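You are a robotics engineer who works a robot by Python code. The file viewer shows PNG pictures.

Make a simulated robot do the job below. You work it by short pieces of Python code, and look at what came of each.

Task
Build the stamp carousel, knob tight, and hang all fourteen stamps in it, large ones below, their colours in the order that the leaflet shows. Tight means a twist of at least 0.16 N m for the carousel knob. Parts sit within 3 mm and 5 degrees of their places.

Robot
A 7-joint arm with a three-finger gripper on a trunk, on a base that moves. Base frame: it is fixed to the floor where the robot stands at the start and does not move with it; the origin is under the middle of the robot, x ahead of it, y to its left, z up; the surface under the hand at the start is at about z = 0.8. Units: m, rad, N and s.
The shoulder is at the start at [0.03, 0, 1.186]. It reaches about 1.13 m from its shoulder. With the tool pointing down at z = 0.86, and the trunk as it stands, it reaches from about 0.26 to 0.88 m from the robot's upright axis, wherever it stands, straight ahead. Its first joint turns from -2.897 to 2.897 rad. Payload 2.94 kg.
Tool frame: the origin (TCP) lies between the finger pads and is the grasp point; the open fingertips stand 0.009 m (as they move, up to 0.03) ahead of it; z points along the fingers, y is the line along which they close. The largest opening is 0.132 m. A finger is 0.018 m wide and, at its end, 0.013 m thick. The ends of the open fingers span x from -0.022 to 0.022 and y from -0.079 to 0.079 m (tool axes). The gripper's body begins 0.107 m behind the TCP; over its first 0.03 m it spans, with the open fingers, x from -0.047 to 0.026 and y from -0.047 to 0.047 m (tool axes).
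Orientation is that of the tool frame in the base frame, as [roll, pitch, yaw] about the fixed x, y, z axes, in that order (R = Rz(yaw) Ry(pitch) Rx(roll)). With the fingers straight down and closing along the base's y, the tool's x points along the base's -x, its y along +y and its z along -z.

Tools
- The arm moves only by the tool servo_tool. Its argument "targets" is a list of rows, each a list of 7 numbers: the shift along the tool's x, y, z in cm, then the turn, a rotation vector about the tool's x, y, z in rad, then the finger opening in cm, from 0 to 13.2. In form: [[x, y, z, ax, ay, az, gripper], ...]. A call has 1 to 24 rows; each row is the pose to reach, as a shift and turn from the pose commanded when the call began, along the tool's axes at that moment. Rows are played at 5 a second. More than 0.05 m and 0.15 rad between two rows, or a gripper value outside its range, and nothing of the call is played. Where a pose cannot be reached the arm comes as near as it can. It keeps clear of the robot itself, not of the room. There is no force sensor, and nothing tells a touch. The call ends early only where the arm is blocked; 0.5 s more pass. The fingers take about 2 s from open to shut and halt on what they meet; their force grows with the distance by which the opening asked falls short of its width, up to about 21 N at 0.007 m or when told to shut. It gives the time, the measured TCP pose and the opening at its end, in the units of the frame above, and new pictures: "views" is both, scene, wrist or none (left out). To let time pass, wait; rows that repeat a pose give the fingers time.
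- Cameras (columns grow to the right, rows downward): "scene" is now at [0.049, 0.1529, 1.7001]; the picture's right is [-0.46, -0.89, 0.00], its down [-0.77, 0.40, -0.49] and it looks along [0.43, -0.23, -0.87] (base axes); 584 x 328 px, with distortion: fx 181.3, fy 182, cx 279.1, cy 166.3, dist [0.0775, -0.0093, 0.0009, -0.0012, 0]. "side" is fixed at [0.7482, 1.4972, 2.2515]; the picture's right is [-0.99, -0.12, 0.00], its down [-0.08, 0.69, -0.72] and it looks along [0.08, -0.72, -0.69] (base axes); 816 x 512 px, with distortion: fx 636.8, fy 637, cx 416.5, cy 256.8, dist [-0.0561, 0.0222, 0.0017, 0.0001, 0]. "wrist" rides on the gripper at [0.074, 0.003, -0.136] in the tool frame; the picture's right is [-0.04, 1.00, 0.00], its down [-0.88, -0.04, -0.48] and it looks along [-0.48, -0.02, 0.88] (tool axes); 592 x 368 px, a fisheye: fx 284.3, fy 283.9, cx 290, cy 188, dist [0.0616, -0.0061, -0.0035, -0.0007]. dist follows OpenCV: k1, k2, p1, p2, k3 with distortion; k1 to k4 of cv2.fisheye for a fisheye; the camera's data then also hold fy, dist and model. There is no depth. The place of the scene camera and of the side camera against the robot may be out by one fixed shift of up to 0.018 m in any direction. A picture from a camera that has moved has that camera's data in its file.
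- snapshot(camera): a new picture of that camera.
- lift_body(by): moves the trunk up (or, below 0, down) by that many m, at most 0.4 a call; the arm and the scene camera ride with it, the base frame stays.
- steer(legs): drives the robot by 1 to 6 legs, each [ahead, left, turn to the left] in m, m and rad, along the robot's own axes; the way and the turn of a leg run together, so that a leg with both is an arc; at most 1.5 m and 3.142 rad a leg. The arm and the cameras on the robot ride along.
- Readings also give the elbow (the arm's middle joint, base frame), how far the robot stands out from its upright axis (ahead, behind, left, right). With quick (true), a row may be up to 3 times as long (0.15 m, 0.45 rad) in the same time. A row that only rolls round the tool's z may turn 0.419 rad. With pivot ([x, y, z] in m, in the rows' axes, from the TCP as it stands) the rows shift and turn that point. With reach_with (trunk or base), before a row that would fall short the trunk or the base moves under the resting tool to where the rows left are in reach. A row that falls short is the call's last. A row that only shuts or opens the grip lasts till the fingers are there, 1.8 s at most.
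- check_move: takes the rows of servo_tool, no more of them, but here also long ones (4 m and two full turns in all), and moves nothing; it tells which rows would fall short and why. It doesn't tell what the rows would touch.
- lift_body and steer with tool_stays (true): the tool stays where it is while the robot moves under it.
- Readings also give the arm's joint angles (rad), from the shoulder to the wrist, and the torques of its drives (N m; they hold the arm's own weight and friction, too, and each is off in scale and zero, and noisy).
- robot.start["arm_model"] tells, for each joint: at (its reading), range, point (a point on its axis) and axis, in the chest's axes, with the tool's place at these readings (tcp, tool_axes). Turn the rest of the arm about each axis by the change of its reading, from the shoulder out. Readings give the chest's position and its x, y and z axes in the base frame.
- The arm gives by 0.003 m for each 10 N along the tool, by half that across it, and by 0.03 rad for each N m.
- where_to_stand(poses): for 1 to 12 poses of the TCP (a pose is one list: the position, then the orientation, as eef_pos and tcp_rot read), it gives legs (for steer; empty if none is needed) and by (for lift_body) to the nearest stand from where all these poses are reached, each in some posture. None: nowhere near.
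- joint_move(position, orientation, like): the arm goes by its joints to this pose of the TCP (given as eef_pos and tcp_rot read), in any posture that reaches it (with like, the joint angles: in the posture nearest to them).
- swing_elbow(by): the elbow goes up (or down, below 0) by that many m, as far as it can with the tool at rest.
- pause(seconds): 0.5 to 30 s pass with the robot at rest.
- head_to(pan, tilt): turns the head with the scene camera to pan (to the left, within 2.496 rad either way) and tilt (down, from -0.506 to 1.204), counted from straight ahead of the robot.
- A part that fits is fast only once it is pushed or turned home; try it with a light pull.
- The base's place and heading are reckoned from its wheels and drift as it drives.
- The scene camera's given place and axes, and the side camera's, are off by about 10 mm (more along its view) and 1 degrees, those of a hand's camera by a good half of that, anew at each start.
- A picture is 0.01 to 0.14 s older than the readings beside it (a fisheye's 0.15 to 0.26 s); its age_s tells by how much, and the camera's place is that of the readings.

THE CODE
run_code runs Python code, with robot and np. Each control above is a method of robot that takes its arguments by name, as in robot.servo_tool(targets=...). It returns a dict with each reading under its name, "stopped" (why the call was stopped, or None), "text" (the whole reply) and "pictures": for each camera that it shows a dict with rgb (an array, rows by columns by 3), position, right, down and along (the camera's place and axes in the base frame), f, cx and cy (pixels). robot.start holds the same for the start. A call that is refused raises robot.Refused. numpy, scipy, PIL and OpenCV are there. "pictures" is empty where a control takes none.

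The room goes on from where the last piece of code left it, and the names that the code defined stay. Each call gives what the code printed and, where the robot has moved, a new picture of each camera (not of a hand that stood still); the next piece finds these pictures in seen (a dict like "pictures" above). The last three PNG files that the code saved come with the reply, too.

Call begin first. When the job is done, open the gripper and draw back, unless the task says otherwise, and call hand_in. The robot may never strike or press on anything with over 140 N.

Request:
begin()

```text
The code runs in /workdir/runs/start0.
clock: 0.0
eef_pos: [0.497, -0.0448, 1.0869]
tcp_rot: [3.141, -0.002, -3.141]
grip_width: 0.1316
joint angles: [0.098, -0.005, 0.412, 1.881, 0.0, 0.852, -0.099]
joint torques: [2.22, -18.1, -20.17, -12.81, 0.03, -0.02, -0.06]
elbow: [0.1542, -0.0136, 1.5976]
trunk travel left (down, up): [-0.25, 0.29]
robot x, y, heading: [-0.0006, -0.001, -0.003]
stands out: [0.551, 0.27, 0.274, 0.27]
chest position: [0.0028, 0.0008, 1.1854]
chest axes: [[1.0, 0.0, -0.0035], [0.0, 1.0, -0.0006], [0.0035, 0.0006, 1.0]]
head pan, tilt: [-0.482, 1.056]
at 0 s; pictures: scene, wrist, side
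```

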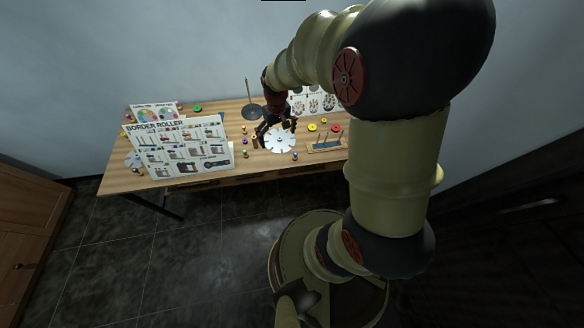

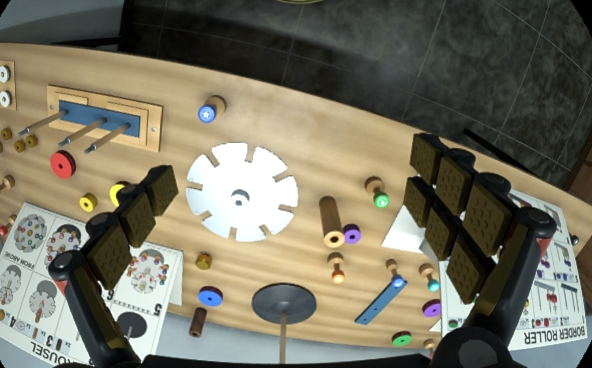

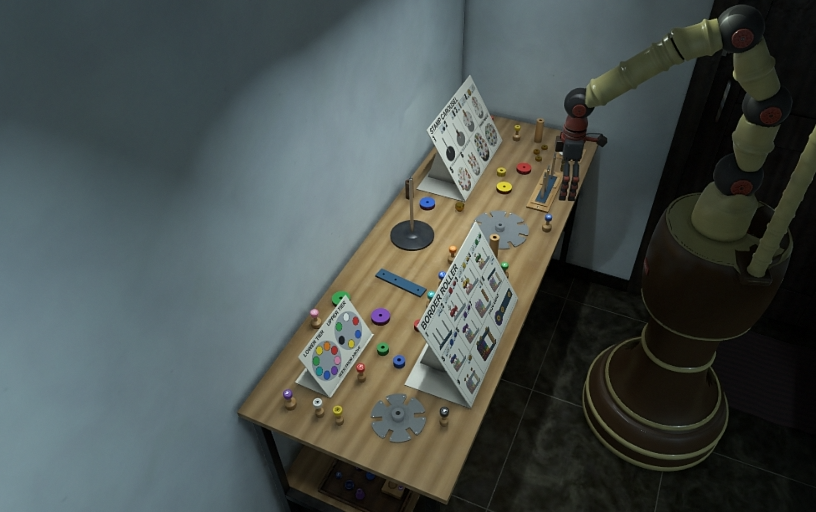

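```python
import os, json
print(os.getcwd(), os.listdir('.'))
s=robot.start
for k,v in s.items():
    if k!='pictures': print(k, v)
for c,p in s['pictures'].items():
    print(c, {k:(v if k!='rgb' else v.shape) for k,v in p.items()})
from PIL import Image
def save(rgb,name,scale=2,box=None):
    im=Image.fromarray(np.asarray(rgb).astype(np.uint8))
    if box: im=im.crop(box)
    im=im.resize((int(im.width*scale),int(im.height*scale)),Image.LANCZOS)
    im.save(name)
save(s['pictures']['side']['rgb'],'a.png',3,(230,60,630,512))
save(s['pictures']['wrist']['rgb'],'b.png',2.5)
save(s['pictures']['scene']['rgb'],'c.png',5,(90,60,370,210))
```

```text
/workdir/runs/start0 ['now.json', '.link', '.new', '.mark', '.shown', 'printed.txt', 'pics']
stopped None
text clock: 0.0
eef_pos: [0.497, -0.0448, 1.0869]
tcp_rot: [3.141, -0.002, -3.141]
grip_width: 0.1316
joint angles: [0.098, -0.005, 0.412, 1.881, 0.0, 0.852, -0.099]
joint torques: [2.22, -18.1, -20.17, -12.81, 0.03, -0.02, -0.06]
elbow: [0.1542, -0.0136, 1.5976]
trunk travel left (down, up): [-0.25, 0.29]
robot x, y, heading: [-0.0006, -0.001, -0.003]
stands out: [0.551, 0.27, 0.274, 0.27]
chest position: [0.0028, 0.0008, 1.1854]
chest axes: [[1.0, 0.0, -0.0035], [0.0, 1.0, -0.0006], [0.0035, 0.0006, 1.0]]
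head pan, tilt: [-0.482, 1.056]
clock 0.0
eef_pos [0.497, -0.0448, 1.0869]
tcp_rot [3.141, -0.002, -3.141]
grip_width 0.1316
joint angles [0.098, -0.005, 0.412, 1.881, 0.0, 0.852, -0.099]
joint torques [2.22, -18.1, -20.17, -12.81, 0.03, -0.02, -0.06]
elbow [0.1542, -0.0136, 1.5976]
trunk travel left (down, up) [-0.25, 0.29]
robot x, y, heading [-0.0006, -0.001, -0.003]
stands out [0.551, 0.27, 0.274, 0.27]
chest position [0.0028, 0.0008, 1.1854]
chest axes [[1.0, 0.0, -0.0035], [0.0, 1.0, -0.0006], [0.0035, 0.0006, 1.0]]
head pan, tilt [-0.482, 1.056]
arm_model {'at': [0.09861, -0.00506, 0.4112, 1.88146, 0.00017, 0.85155, -0.09879], 'range': [[-2.86234, 2.86234], [-1.46608, 2.05949], [-0.45379, 1.65806], [0.03491, 2.56563], [-2.86234, 2.86234], [-2.00713, 2.00713], [-3.00197, 3.00197]], 'point': [[0.0264, -0.0006, -0.1768], [0.0258, -0.0008, 0.0012], [0.0239, -0.0008, 0.2248], [0.1491, -0.0134, 0.4142], [0.2756, -0.0258, 0.3592], [0.4869, -0.0465, 0.1755], [0.4873, -0.0465, 0.1055]], 'axis': [[0.0035, 0.0006, -1.0], [0.0984, 0.9951, 0.001], [0.0984, 0.9951, 0.001], [0.0984, 0.9951, 0.001], [0.7525, -0.0738, -0.6544], [0.0986, 0.9951, 0.0012], [0.006, 0.0006, -1.0]], 'slides': [False, False, False, False, False, False, False], 'tcp': [0.4885, -0.0464, -0.0925], 'tool_axes': [[-1.0, 0.0, -0.006], [0.0, 1.0, 0.0006], [0.006, 0.0006, -1.0]]}
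scene {'position': array([0.049 , 0.1529, 1.7001]), 'right': array([-0.4629, -0.8864,  0.0022]), 'down': array([-0.7734,  0.4027, -0.4895]), 'along': array([ 0.433 , -0.2283, -0.872 ]), 'f': 181.3, 'cx': 279.1, 'cy': 166.3, 'fy': 182.0, 'dist': array([ 0.0775, -0.0093,  0.0009, -0.0012,  0.    ]), 'model': 'radial', 'age_s': 0.02, 'rgb': (328, 584, 3)}
wrist {'position': array([ 0.4224, -0.0419,  1.2235]), 'right': array([ 0.0415,  0.9992, -0.0016]), 'down': array([ 0.8787, -0.0357,  0.4761]), 'along': array([ 0.4756, -0.0212, -0.8794]), 'f': 284.3, 'cx': 290.0, 'cy': 188.0, 'fy': 283.9, 'dist': array([ 0.0616, -0.0061, -0.0035, -0.0007]), 'model': 'fisheye', 'age_s': 0.171, 'rgb': (368, 592, 3)}
side {'position': array([0.7482, 1.4972, 2.2515]), 'right': array([-0.9931, -0.1176,  0.    ]), 'down': array([-0.0816,  0.689 , -0.7201]), 'along': array([ 0.0847, -0.7151, -0.6939]), 'f': 636.8, 'cx': 416.5, 'cy': 256.8, 'fy': 637.0, 'dist': array([-0.0561,  0.0222,  0.0017,  0.0001,  0.    ]), 'model': 'radial', 'age_s': 0.09, 'rgb': (512, 816, 3)}
at 0 s; pictures: a.png, b.png, c.png
```

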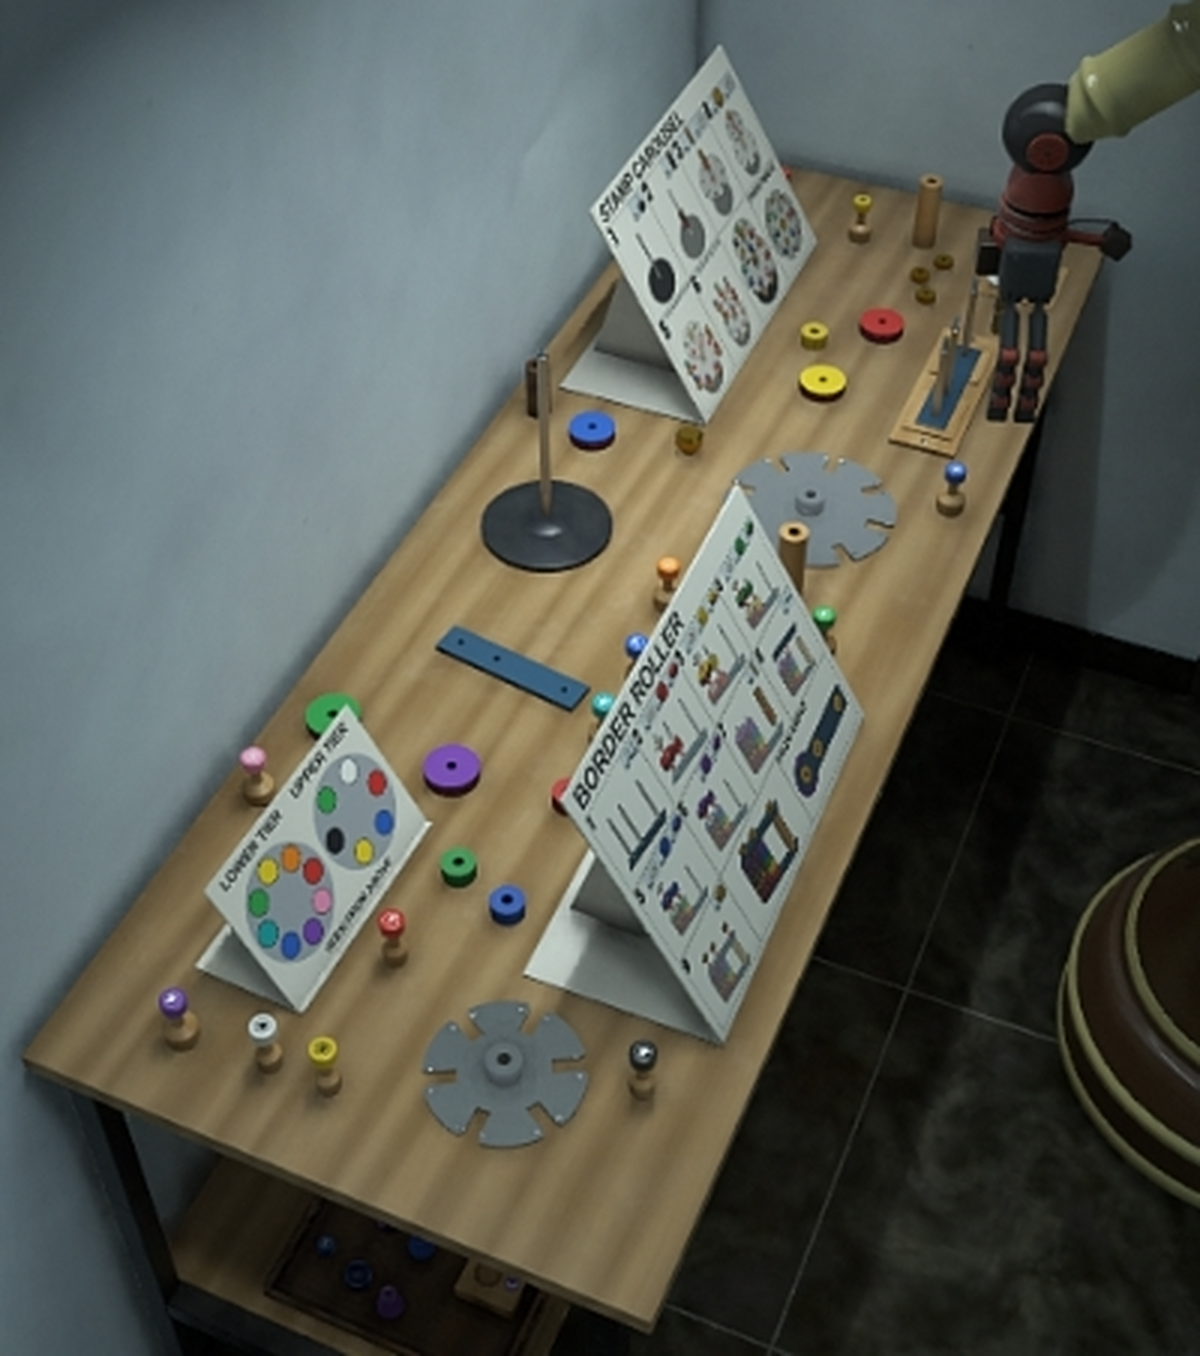

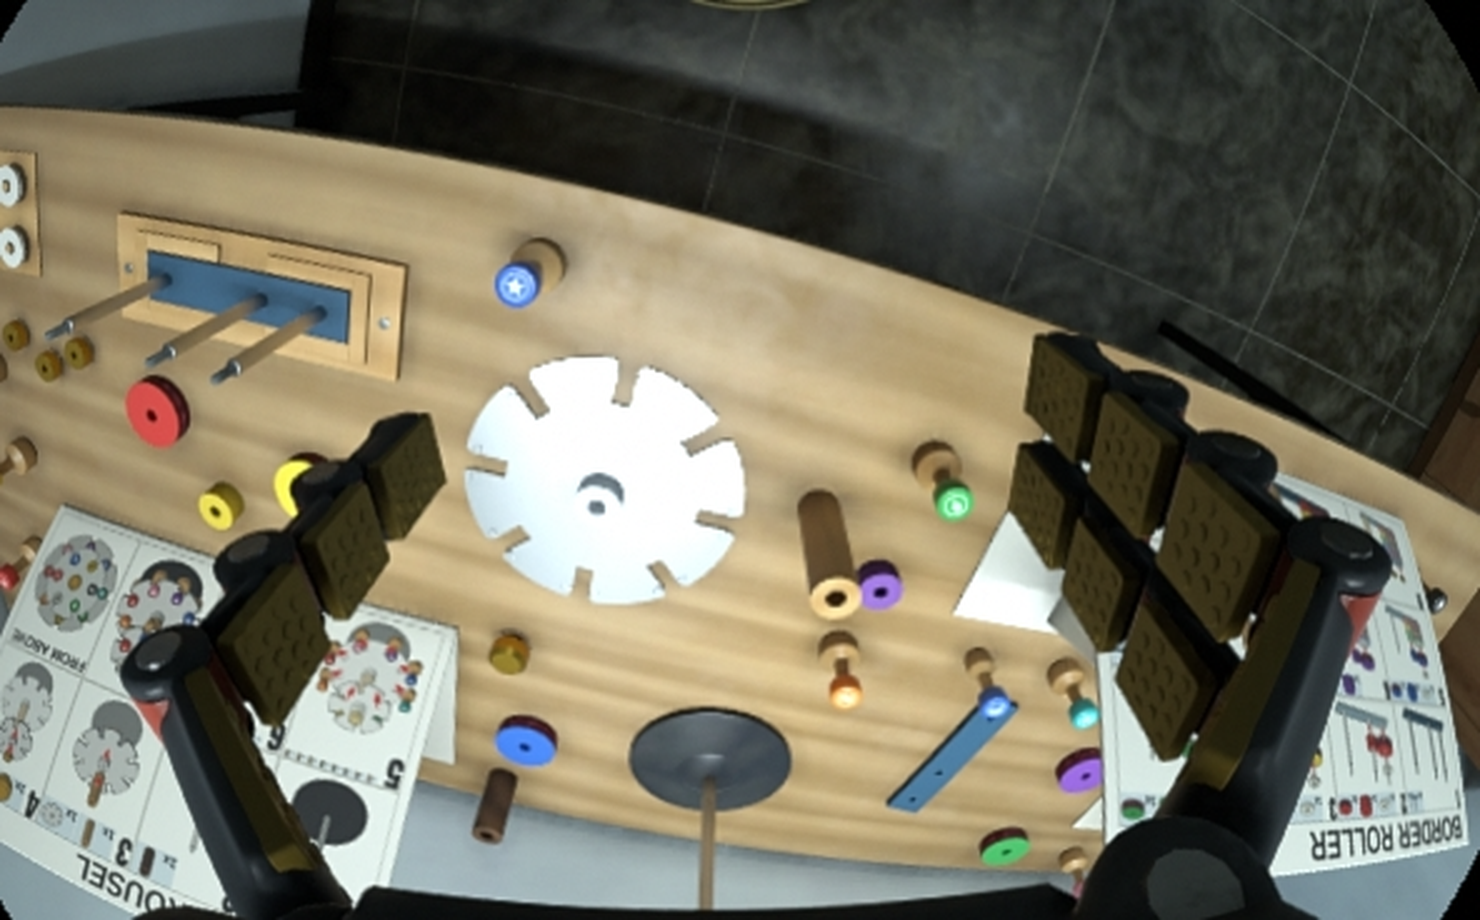

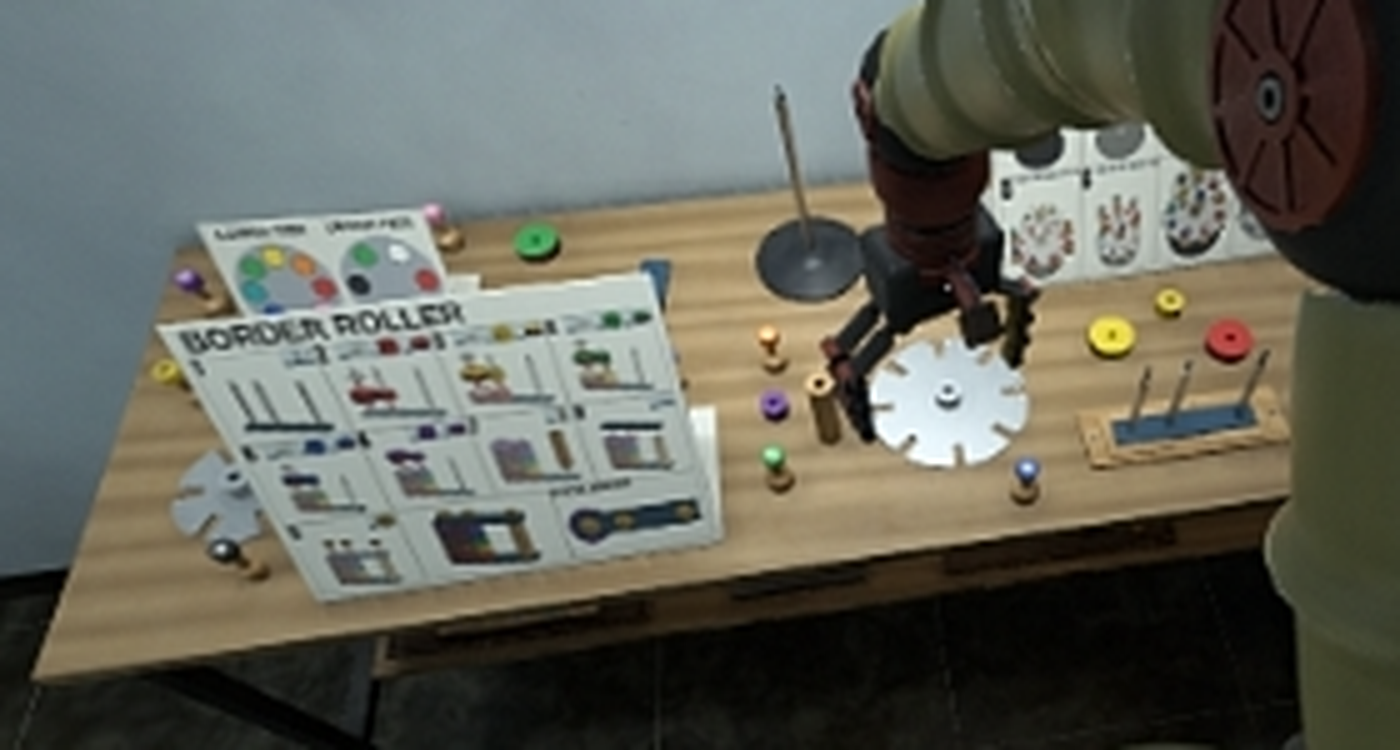

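```python
lib = r'''
import numpy as np, cv2, time
from PIL import Image, ImageDraw
from scipy.spatial.transform import Rotation as Rot
np.set_printoptions(precision=4, suppress=True, linewidth=150)
def save(rgb,name,scale=2,box=None):
    im=Image.fromarray(np.asarray(rgb).astype(np.uint8))
    if box: im=im.crop(tuple(int(b) for b in box))
    im=im.resize((int(im.width*scale),int(im.height*scale)),Image.LANCZOS)
    im.save(name)
def camR(p):
    R=np.stack([p['right'],p['down'],p['along']],1).astype(float)
    u,_,vt=np.linalg.svd(R); return u@vt
def K(p): return np.array([[p['f'],0,p['cx']],[0,p.get('fy',p['f']),p['cy']],[0,0,1.]])
def rays_cam(p,uv):
    uv=np.asarray(uv,float).reshape(-1,2)
    if p['model']=='fisheye':
        x=(uv[:,0]-p['cx'])/p['f']; y=(uv[:,1]-p['cy'])/p['fy']
        td=np.hypot(x,y); k=p['dist']; t=td.copy()
        for i in range(20):
            f=t*(1+k[0]*t**2+k[1]*t**4+k[2]*t**6+k[3]*t**8)-td
            df=1+3*k[0]*t**2+5*k[1]*t**4+7*k[2]*t**6+9*k[3]*t**8
            t-=f/df
        s=np.sin(t)/np.maximum(td,1e-12)
        return np.stack([x*s,y*s,np.cos(t)],1)
    n=cv2.undistortPointsIter(uv.reshape(-1,1,2),K(p),np.array(p['dist']),None,None,(3,100,1e-10)).reshape(-1,2)
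    d=np.c_[n,np.ones(len(n))]
    return d/np.linalg.norm(d,axis=1)[:,None]
def rays(p,uv): return rays_cam(p,uv)@camR(p).T
def onz(p,uv,z):
    d=rays(p,uv); o=np.array(p['position'])
    r=o+d*((z-o[2])/d[:,2])[:,None]
    return r[0] if np.ndim(uv)==1 else r
def proj_cam(p,c):
    c=np.asarray(c,float).reshape(-1,3); k=p['dist']
    if p['model']=='fisheye':
        r=np.hypot(c[:,0],c[:,1]); t=np.arctan2(r,c[:,2])
        td=t*(1+k[0]*t**2+k[1]*t**4+k[2]*t**6+k[3]*t**8)
        s=td/np.maximum(r,1e-12)
        return np.stack([p['cx']+p['f']*c[:,0]*s,p['cy']+p['fy']*c[:,1]*s],1)
    x=c[:,0]/c[:,2]; y=c[:,1]/c[:,2]; r2=x*x+y*y
    g=1+k[0]*r2+k[1]*r2**2+k[4]*r2**3
    xd=x*g+2*k[2]*x*y+k[3]*(r2+2*x*x); yd=y*g+k[2]*(r2+2*y*y)+2*k[3]*x*y
    return np.stack([p['cx']+p['f']*xd,p['cy']+p['fy']*yd],1)
def proj(p,X):
    X=np.asarray(X,float)
    r=proj_cam(p,(X.reshape(-1,3)-p['position'])@camR(p))
    return r[0] if X.ndim==1 else r
def tri(obs):
    A=np.zeros((3,3)); b=np.zeros(3)
    for p,uv in obs:
        d=rays(p,uv)[0]; M=np.eye(3)-np.outer(d,d); A+=M; b+=M@p['position']
    X=np.linalg.solve(A,b)
    return X,[proj(p,X)-uv for p,uv in obs]
def sample(p,X):
    sh=X.shape[:-1]; uv=proj(p,X.reshape(-1,3)).astype(np.float32)
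    return cv2.remap(np.asarray(p['rgb']).astype(np.uint8),uv[:,0].reshape(sh),uv[:,1].reshape(sh),cv2.INTER_CUBIC)
def ortho(p,c,half,z,res=0.0005,grid=None,name=None):
    # picture up = +x, left = +y
    hx,hy=(half,half) if np.isscalar(half) else half
    xs=c[0]+hx-np.arange(int(2*hx/res))*res; ys=c[1]+hy-np.arange(int(2*hy/res))*res
    X,Y=np.meshgrid(xs,ys,indexing='ij')
    im=sample(p,np.stack([X,Y,np.full_like(X,z)],-1)).copy()
    if grid:
        for x in np.arange(np.ceil((c[0]-hx)/grid)*grid,c[0]+hx,grid):
            r=int(round((c[0]+hx-x)/res)); ov=im.copy(); cv2.line(ov,(0,r),(im.shape[1],r),(0,255,255),1); im=cv2.addWeighted(im,.7,ov,.3,0); cv2.putText(im,'%.3f'%x,(2,r-2),0,.4,(255,0,0),1)
        for y in np.arange(np.ceil((c[1]-hy)/grid)*grid,c[1]+hy,grid):
            r=int(round((c[1]+hy-y)/res)); ov=im.copy(); cv2.line(ov,(r,0),(r,im.shape[0]),(0,255,255),1); im=cv2.addWeighted(im,.7,ov,.3,0); cv2.putText(im,'%.3f'%y,(r+2,12),0,.4,(255,0,0),1)
    if name: Image.fromarray(im).save(name)
    return im
def pin(p,target,fov=40,size=(1200,900),up=(0,0,1),name=None):
    o=np.array(p['position']); a=np.array(target,float)-o; a/=np.linalg.norm(a)
    r=np.cross(a,up); r/=np.linalg.norm(r); d=np.cross(a,r)
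    f=size[0]/2/np.tan(np.radians(fov/2))
    u,v=np.meshgrid(np.arange(size[0])-size[0]/2,np.arange(size[1])-size[1]/2)
    X=o+a+(u[...,None]*r+v[...,None]*d)/f
    im=sample(p,X)
    if name: Image.fromarray(im).save(name)
    return dict(position=o,right=r,down=d,along=a,f=f,fy=f,cx=size[0]/2,cy=size[1]/2,dist=np.zeros(5),model='radial',rgb=im)
def rpy2R(r): return Rot.from_euler('xyz',r).as_matrix()
def R2rpy(R): return Rot.from_matrix(R).as_euler('xyz')
def Rz(a): return Rot.from_rotvec([0,0,a]).as_matrix()
def Ry(a): return Rot.from_rotvec([0,a,0]).as_matrix()
def Rx(a): return Rot.from_rotvec([a,0,0]).as_matrix()
RD=np.diag([-1.,1,-1])
'''
open('lib.py','w').write(lib); exec(lib)
P=s['pictures']; S0=P['side']; W0=P['wrist']; C0=P['scene']
def sp(x,y): return np.array([230+(x+.5)/3-.5,60+(y+.5)/3-.5])
def wp(x,y): return np.array([(x+.5)/2.5-.5,(y+.5)/2.5-.5])
for n,a,b in [('blue top',(955,470),(515,286)),('big disc hub',(810,494),(597,506)),('tube top',(794,531),(835,598)),('orange',(668,567),(845,692)),('green',(824,615),(954,503)),('bluedisc',(592,426),(524,747)),('base',(546,520),(710,760)),('red disc',(882,322),(151,416))]:
    print(n,*tri([(S0,sp(*a)),(W0,wp(*b))]))
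for n,a in dict(cornFL=(655,1325),cornBL=(22,1052),cornFR=(1105,255),cardC_l=(708,422),cardC_r=(817,243),cardCback=(560,385),cardB_l=(725,1043),cardB_r=(865,715),cardBback=(525,972),cardT_l=(303,1012),cardT_r=(431,823),cardTback=(197,965),disc2=(505,1075),black=(642,1090),red=(395,955),yellow=(327,1085),white=(267,1060),purple=(180,1033),pink=(258,790),yellow2=(859,233),tube2=(924,242),brown=(537,412),knob=(689,445)).items():
    print(n,onz(S0,sp(*a),0.8))
ortho(S0,(0.75,0.1),(0.5,0.9),0.8,0.0012,0.1,'a.png')
```

```text
blue top [ 0.5011 -0.1514  0.8855] [array([0.9834, 0.6561]), array([-1.0491,  2.9586])]
big disc hub [ 0.6563 -0.1372  0.8431] [array([1.1452, 1.4079]), array([-1.8167,  3.3594])]
tube top [0.6769 0.0061 0.9154] [array([0.9625, 1.0923]), array([-1.4514,  2.9006])]
orange [0.8052 0.0253 0.8668] [array([0.9066, 1.2913]), array([-1.3098,  2.4333])]
green [0.6413 0.0826 0.8742] [array([0.6953, 0.5444]), array([-0.7216,  1.6751])]
bluedisc [ 0.9152 -0.2464  0.8257] [array([0.5995, 1.8726]), array([-1.8917,  2.4332])]
base [ 0.9477 -0.0836  0.8157] [array([1.2076, 2.527 ]), array([-2.2059,  3.5108])]
red disc [ 0.5752 -0.4786  0.8363] [array([0.6308, 2.2822]), array([-3.4277,  3.207 ])]
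cornFL [0.7538 0.8179 0.8   ]
cornBL [1.3277 0.6369 0.8   ]
cornFR [ 0.2719 -0.7363  0.8   ]
cardC_l [ 0.7832 -0.3124  0.8   ]
cardC_r [ 0.66   -0.7161  0.8   ]
cardCback [ 0.9692 -0.3634  0.8   ]
cardB_l [0.714  0.5534 0.8   ]
cardB_r [0.5932 0.146  0.8   ]
cardBback [0.8988 0.4997 0.8   ]
cardT_l [1.0902 0.5658 0.8   ]
cardT_r [1.0124 0.3385 0.8   ]
cardTback [1.1972 0.528  0.8   ]
disc2 [0.9021 0.6081 0.8   ]
black [0.7825 0.6089 0.8   ]
red [1.0195 0.4954 0.8   ]
yellow [1.0538 0.6364 0.8   ]
white [1.1111 0.6182 0.8   ]
purple [1.194  0.6006 0.8   ]
pink [1.1895 0.3176 0.8   ]
yellow2 [ 0.6034 -0.7478  0.8   ]
tube2 [ 0.5153 -0.7367  0.8   ]
brown [ 0.9906 -0.3071  0.8   ]
knob [ 0.803  -0.2662  0.8   ]
at 0 s; pictures: a.png
```

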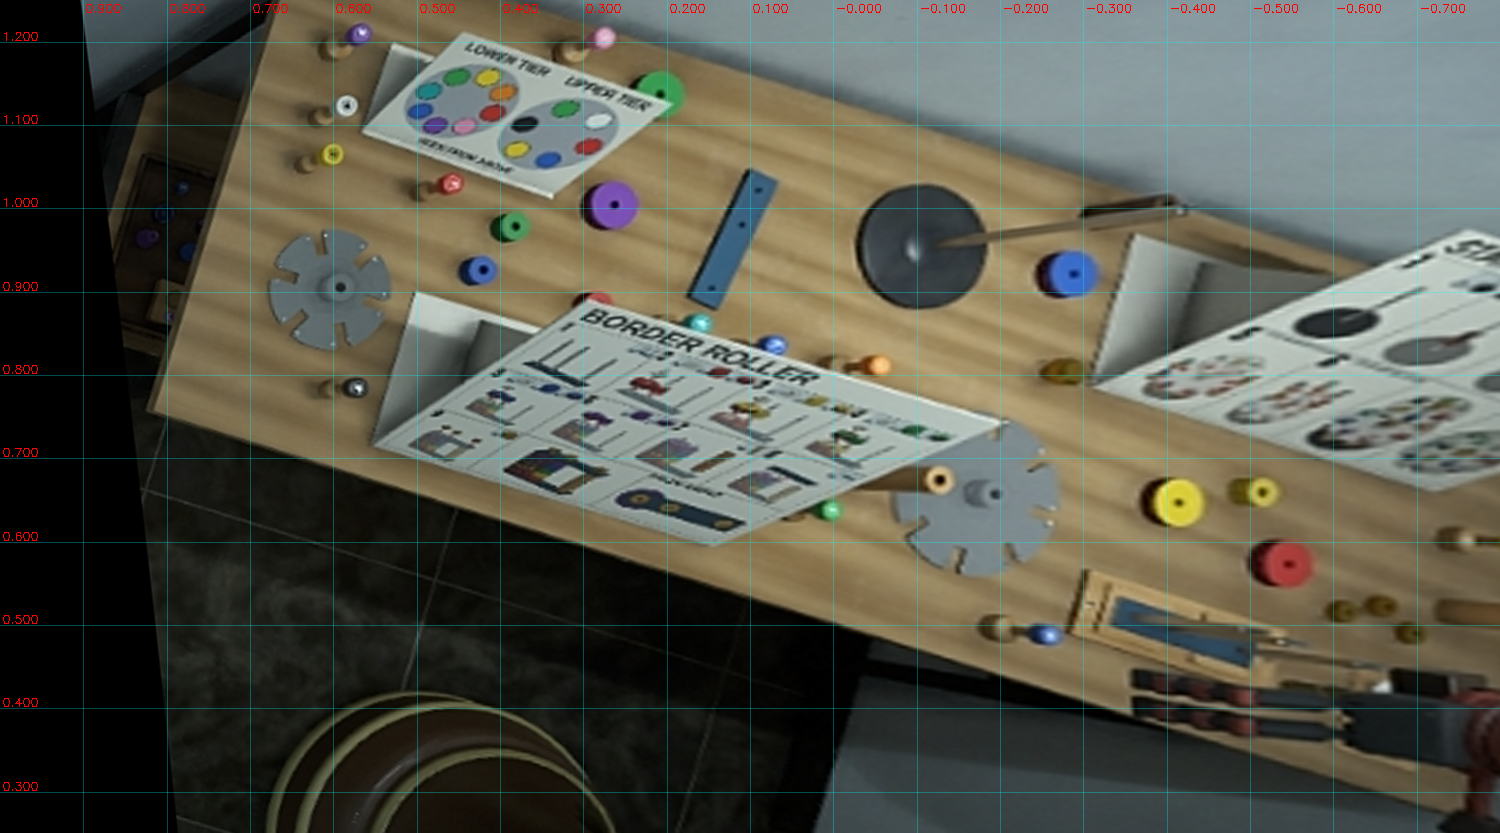

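```python
lib2 = r'''
class St: pass
def upd(r):
    ST.r=r; ST.p=np.array(r['eef_pos'],float); ST.R=rpy2R(r['tcp_rot']); ST.w=r['grip_width']
    if r.get('stopped'): print('STOPPED:',r['stopped'])
    return r
def rows_to(way,p0,R0,g0,step=0.04,astep=0.12):
    rows=[]; p,R,g=p0,R0,g0
    for (p1,R1,g1) in way:
        p1=np.array(p1,float); rv=Rot.from_matrix(R.T@R1).as_rotvec()
        n=max(1,int(np.ceil(max(np.linalg.norm(p1-p)/step,np.linalg.norm(rv)/astep)-1e-9)))
        for i in range(1,n+1):
            t=i/n; rows.append((p+(p1-p)*t,R@Rot.from_rotvec(rv*t).as_matrix(),g1))
        p,R,g=p1,R1,g1
    return rows
def enc(rows,p0,R0):
    return [[float(x) for x in list(R0.T@(p-p0)*100)+list(Rot.from_matrix(R0.T@R).as_rotvec())+[g*100]] for p,R,g in rows]
def resync():
    ST.cp=ST.p.copy(); ST.cR=ST.R.copy()
def play(rows,views=None,**kw):
    r=None
    while rows:
        n=24
        for i,(p,R,g) in enumerate(rows[:24]):
            if np.linalg.norm(Rot.from_matrix(ST.cR.T@R).as_rotvec())>2.8: n=i; break
        part,rows=rows[:n],rows[n:]
        a=dict(targets=enc(part,ST.cp,ST.cR),**kw)
        if views and not rows: a['views']=views
        r=upd(robot.servo_tool(**a))
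        ST.cp,ST.cR,ST.g=np.array(part[-1][0]),part[-1][1],part[-1][2]
        e=np.linalg.norm(ST.p-ST.cp)
        if r['stopped']:
            print(r['text'][:600]); resync(); raise RuntimeError('stopped')
        if e>0.012:
            print('far from the aim',ST.p-ST.cp); print(r['text'][:600]); resync(); raise RuntimeError('short')
    return r
def go(p=None,R=None,g=None,step=0.04,astep=0.12,views=None,**kw):
    p=ST.cp if p is None else np.array(p,float); R=ST.cR if R is None else R; g=ST.g if g is None else g
    return play(rows_to([(p,R,g)],ST.cp,ST.cR,ST.g,step,astep),views,**kw)
def path(way,step=0.04,astep=0.12,views=None,**kw):
    return play(rows_to([(w[0],w[1],w[2] if len(w)>2 else ST.g) for w in way],ST.cp,ST.cR,ST.g,step,astep),views,**kw)
def chk(way):
    rows=[(np.array(w[0],float),w[1],ST.g) for w in way]
    r=robot.check_move(targets=enc(rows,ST.cp,ST.cR)); print(r['text']); return r
def grip(g,n=1):
    r=play([(ST.cp,ST.cR,g)]*n); return r['grip_width']
def snap(c='wrist'):
    r=robot.snapshot(camera=c); p=r['pictures'][c]
    if c=='wrist': p['tp']=ST.p.copy(); p['tR']=ST.R.copy()
    return p
def status():
    r=ST.r
    print('t',r['clock'],'p',ST.p,'err mm',(ST.p-ST.cp)*1e3,'rot err',Rot.from_matrix(ST.R@ST.cR.T).as_rotvec(),'w',ST.w,'\n q',r['joint angles'],'tq',r['joint torques'],'\n base',r['robot x, y, heading'],'trunk',r['trunk travel left (down, up)'],'elbow',r['elbow'])
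def Rtool(yaw,pitch=0.):
    # pitch>0: fingers lean forward (away from the robot) in the heading yaw
    return Rz(yaw)@Ry(-pitch)@RD
'''
open('lib2.py','w').write(lib2); exec(lib2)
ST=St(); upd(robot.start); resync(); ST.g=0.132
TH=-0.30
for n,a,b in [('cardC top l',(590,210),None)]: pass
# card top corners from side cam, assuming tilt
for z in (1.05,1.08,1.1): print(z,onz(S0,sp(590,210),z),onz(S0,sp(722,45),z),onz(S0,sp(562,797),z),onz(S0,sp(738,485),z))
print('rod top',[onz(S0,sp(543,355),z) for z in (1.0,1.02,1.04)])
chk([((0.55,-0.46,1.07),Rtool(TH,0.6))])
```

```text
1.05 [ 0.9354 -0.3715  1.05  ] [ 0.8068 -0.7826  1.05  ] [0.8652 0.4986 1.05  ] [0.7425 0.0922 1.05  ]
1.08 [ 0.9308 -0.3248  1.08  ] [ 0.8053 -0.7256  1.08  ] [0.8623 0.5236 1.08  ] [0.7426 0.1273 1.08  ]
1.1 [ 0.9276 -0.2937  1.1   ] [ 0.8044 -0.6877  1.1   ] [0.8604 0.5402 1.1   ] [0.7427 0.1507 1.1   ]
rod top [array([ 0.9633, -0.1574,  1.    ]), array([ 0.9598, -0.1309,  1.02  ]), array([ 0.9564, -0.1045,  1.04  ])]
every row is in reach
at 0 s; pictures: scene, wrist, side
```

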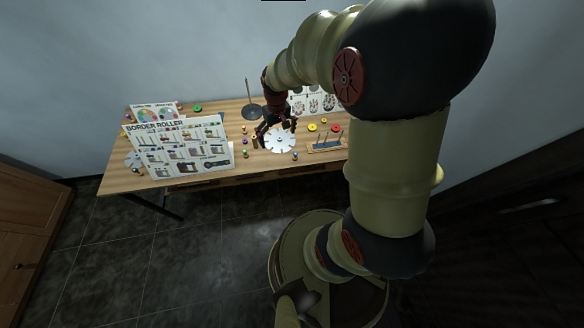

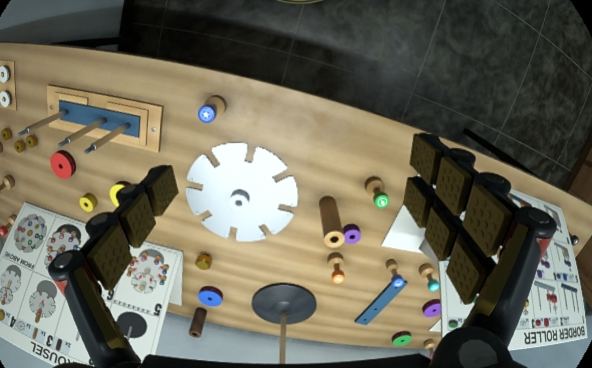

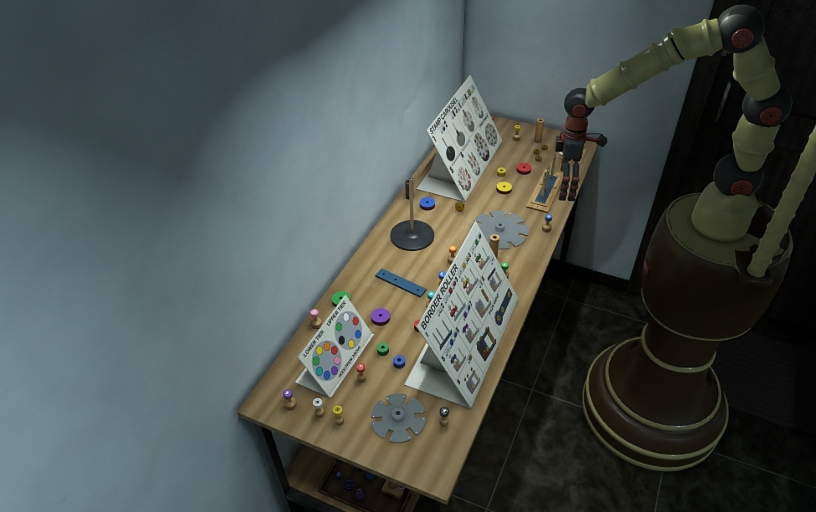

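```python
Rv=Rtool(TH,0.5)
path([((0.55,-0.40,1.12),Rv),((0.68,-0.50,1.02),Rv)])
status()
w=snap(); L1=w
nC=np.array([-0.82,0.254,0.515])
def cardview(p,c,n,hw,hh,res,name):
    n=np.array(n)/np.linalg.norm(n); r=np.cross((0,0,1),n); r/=np.linalg.norm(r); up=np.cross(n,r)
    u,v=np.meshgrid(np.arange(-hw,hw,res),np.arange(hh,-hh,-res))
    Image.fromarray(sample(p,np.array(c)+u[...,None]*r+v[...,None]*up)).save(name)
cardview(w,(0.795,-0.537,0.93),nC,0.25,0.19,0.00035,'a.png')
```

```text
t 3.6 p [ 0.6796 -0.5026  1.0217] err mm [-0.4 -2.6  1.7] rot err [0.0025 0.0034 0.0002] w 0.1316 
 q [0.724, 0.593, 0.386, 1.194, 0.4, 0.541, -0.724] tq [1.73, -32.88, -26.48, -14.53, 0.53, -0.86, 0.09] 
 base [-0.0006, -0.001, -0.003] trunk [-0.25, 0.29] elbow [0.2794, -0.2197, 1.463]
at 4 s; pictures: scene, wrist, side, a.png
```

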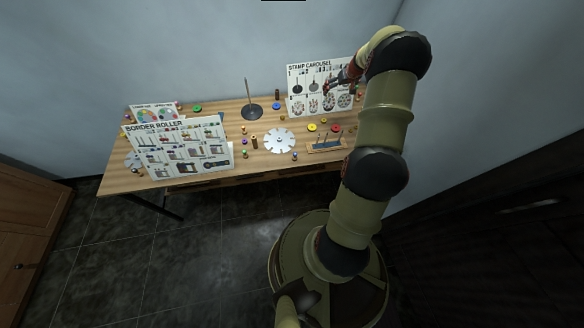

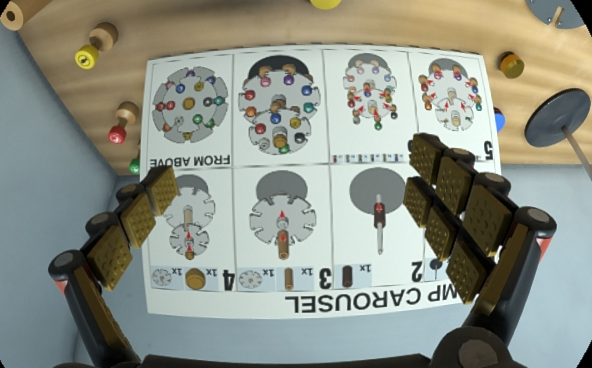

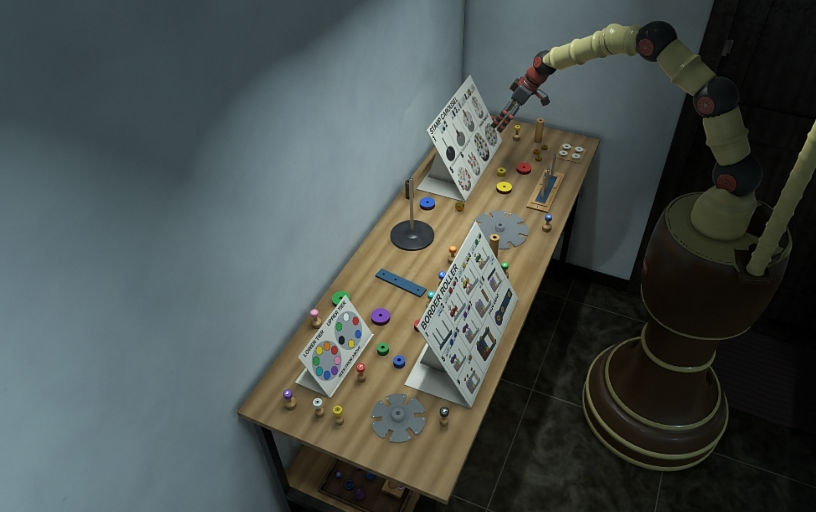

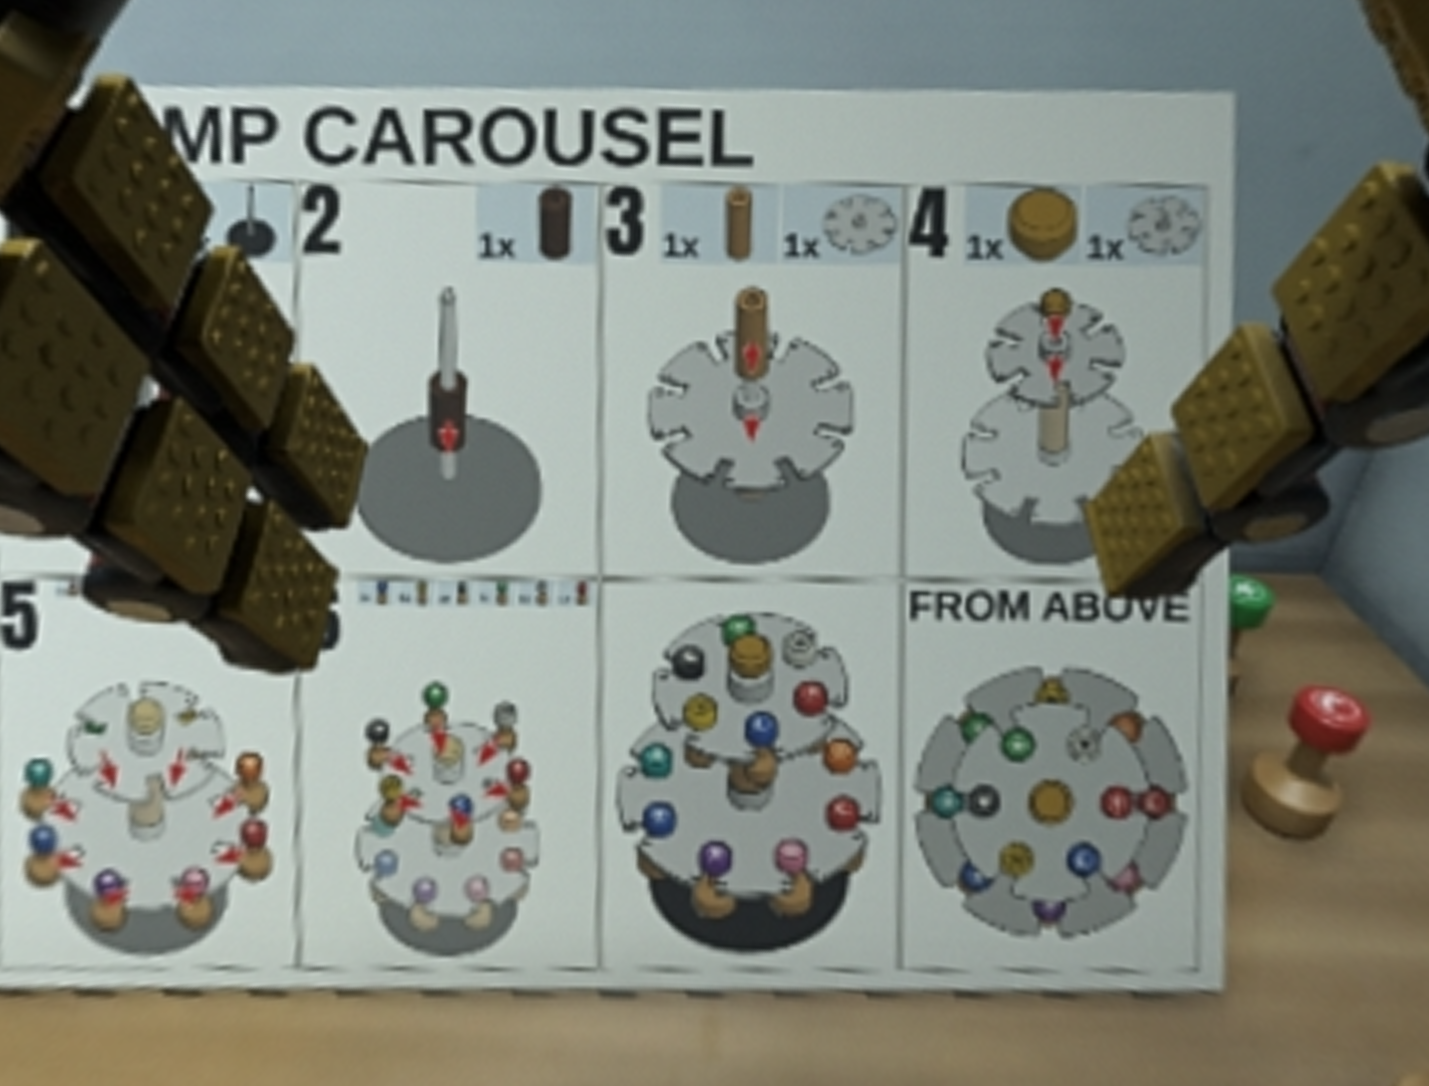

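```python
U=np.array([np.cos(TH),np.sin(TH),0]); V=np.array([-np.sin(TH),np.cos(TH),0]); Z=np.array([0,0,1.])
c0=np.array([0.70,-0.506,1.0])
go(c0+V*0.12+Z*0.02); L2=snap()
cardview(L2,np.array((0.795,-0.537,0.93))+V*0.13,nC,0.14,0.17,0.0003,'a.png')
go(c0-V*0.08+Z*0.0); L3=snap()
cardview(L3,np.array((0.795,-0.537,0.93))-V*0.06,nC,0.14,0.17,0.0003,'b.png')
status()
```

```text
t 7.2 p [ 0.6732 -0.5831  1.0054] err mm [-3.1584 -0.6731  5.4   ] rot err [0.0067 0.0021 0.0056] w 0.1316 
 q [0.812, 0.749, 0.335, 1.014, 0.412, 0.641, -0.798] tq [1.77, -36.53, -28.28, -14.93, 0.48, -0.66, 0.05] 
 base [-0.0006, -0.001, -0.003] trunk [-0.25, 0.29] elbow [0.2822, -0.268, 1.4197]
at 7 s; pictures: scene, wrist, side, a.png, b.png
```

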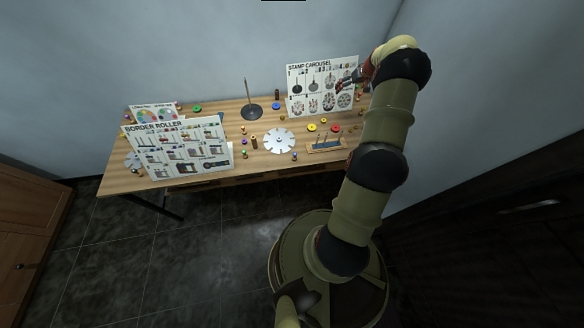

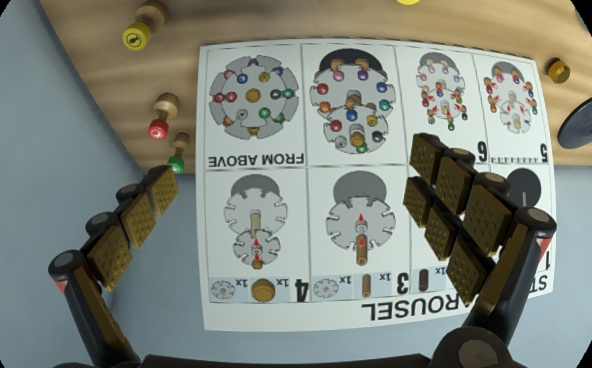

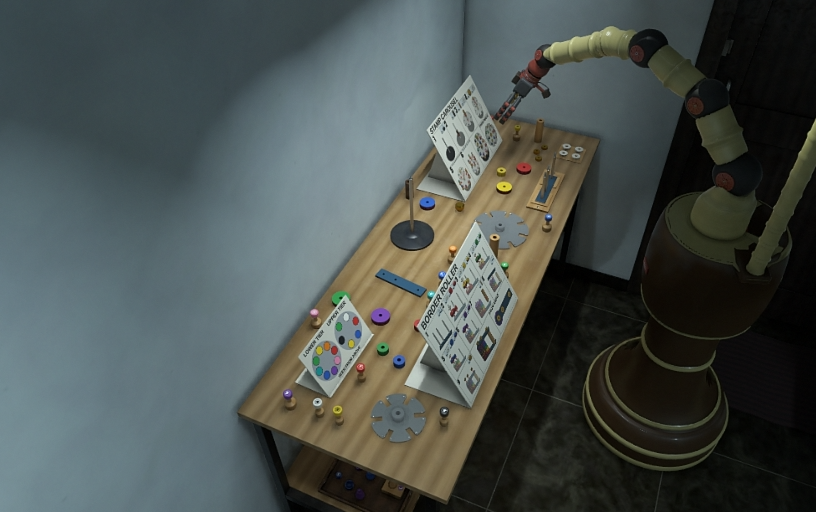

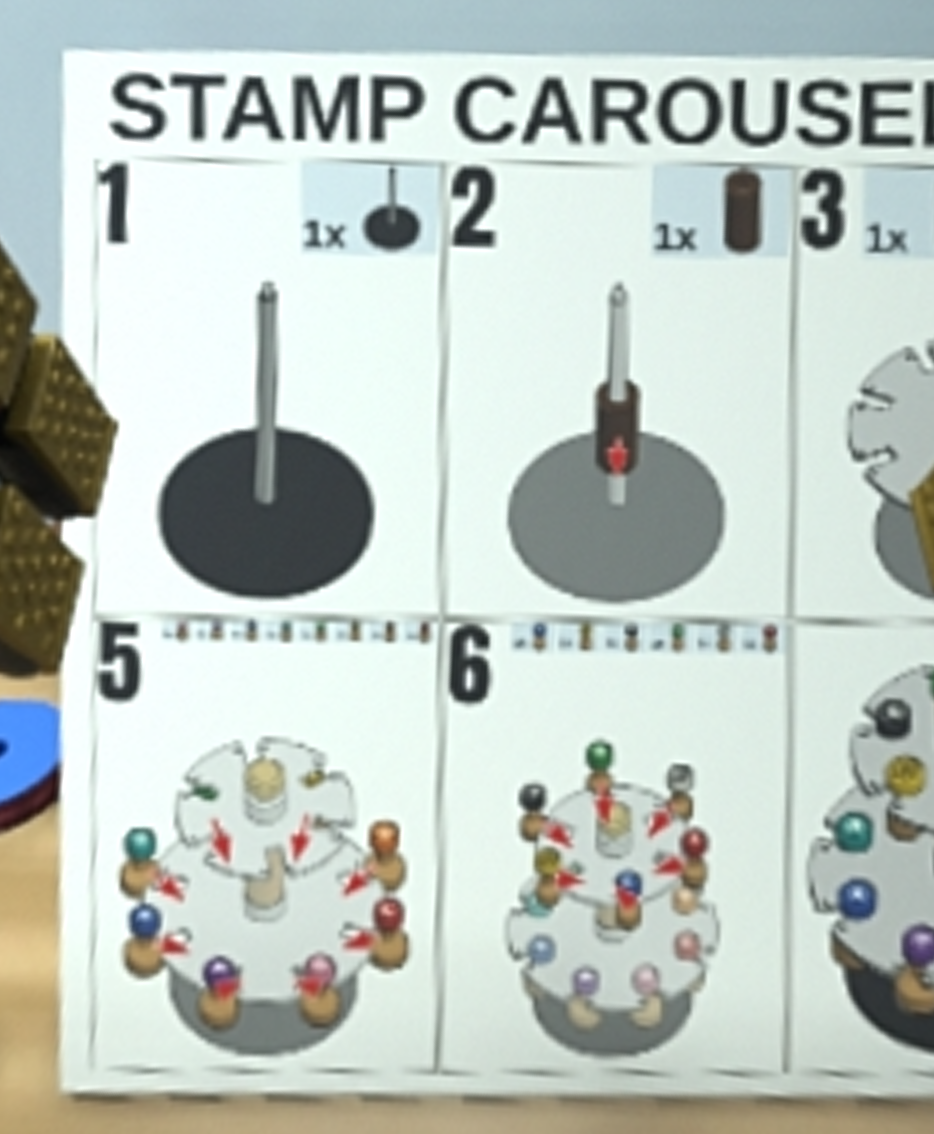

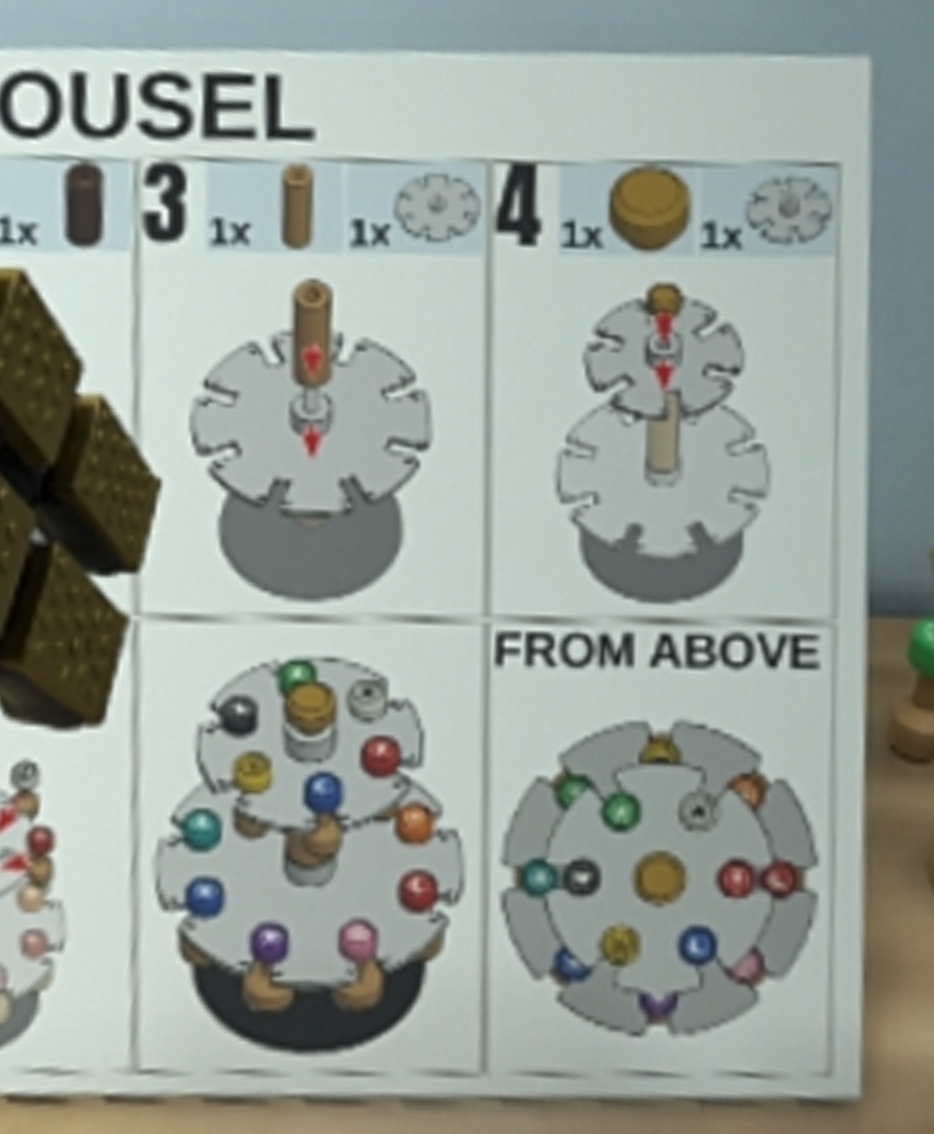

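```python
CAL=[]
def T(u,v,z): return U*u+V*v+Z*z
def toT(p): return np.array([np.dot(p,U),np.dot(p,V),p[2]])
go(T(0.72,-0.35,1.12),Rtool(TH,0.2)); 
go(T(0.74,-0.48,1.10),Rtool(TH-0.1,0.0)); status(); w=snap(); CAL.append(w)
save(w['rgb'],'a.png',2.5)
go(T(0.66,-0.40,1.06),Rtool(TH-0.3,-0.15)); status(); w=snap(); CAL.append(w)
save(w['rgb'],'b.png',2.5)
```

```text
far from the aim [0.0046 0.012  0.0086]
clock: 10.0
eef_pos: [0.5697, -0.6652, 1.1086]
tcp_rot: [3.136, 0.019, 2.751]
grip_width: 0.1316
joint angles: [0.895, 1.285, -0.133, 0.323, 0.014, 1.644, -0.504]
joint torques: [1.51, -40.48, -29.12, -14.51, 0.02, -0.03, -0.05]
elbow: [0.3024, -0.3428, 1.3043]
out of reach, approached as far as the arm can: row 4 (row 4: the arm is stretched; short by 0.015 m and 0.017 rad)
joints allow a turn about the tool's z of: [3.491, -2.443]
trunk travel left (down, up): [-0.25, 0.29]
robot x, y, heading: [-0.0006, -0.001, -0.003]
stands out: [0.62, 0.27, 0.27, 0.749]
chest position: [0.0054, -0.0052, 
Traceback (most recent call last):
  File "code6", line 6, in <module>
    go(T(0.74,-0.48,1.10),Rtool(TH-0.1,0.0)); status(); w=snap(); CAL.append(w)
    ~~^^^^^^^^^^^^^^^^^^^^^^^^^^^^^^^^^^^^^^
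RuntimeError: short
at 10 s; pictures: scene, wrist, side
```

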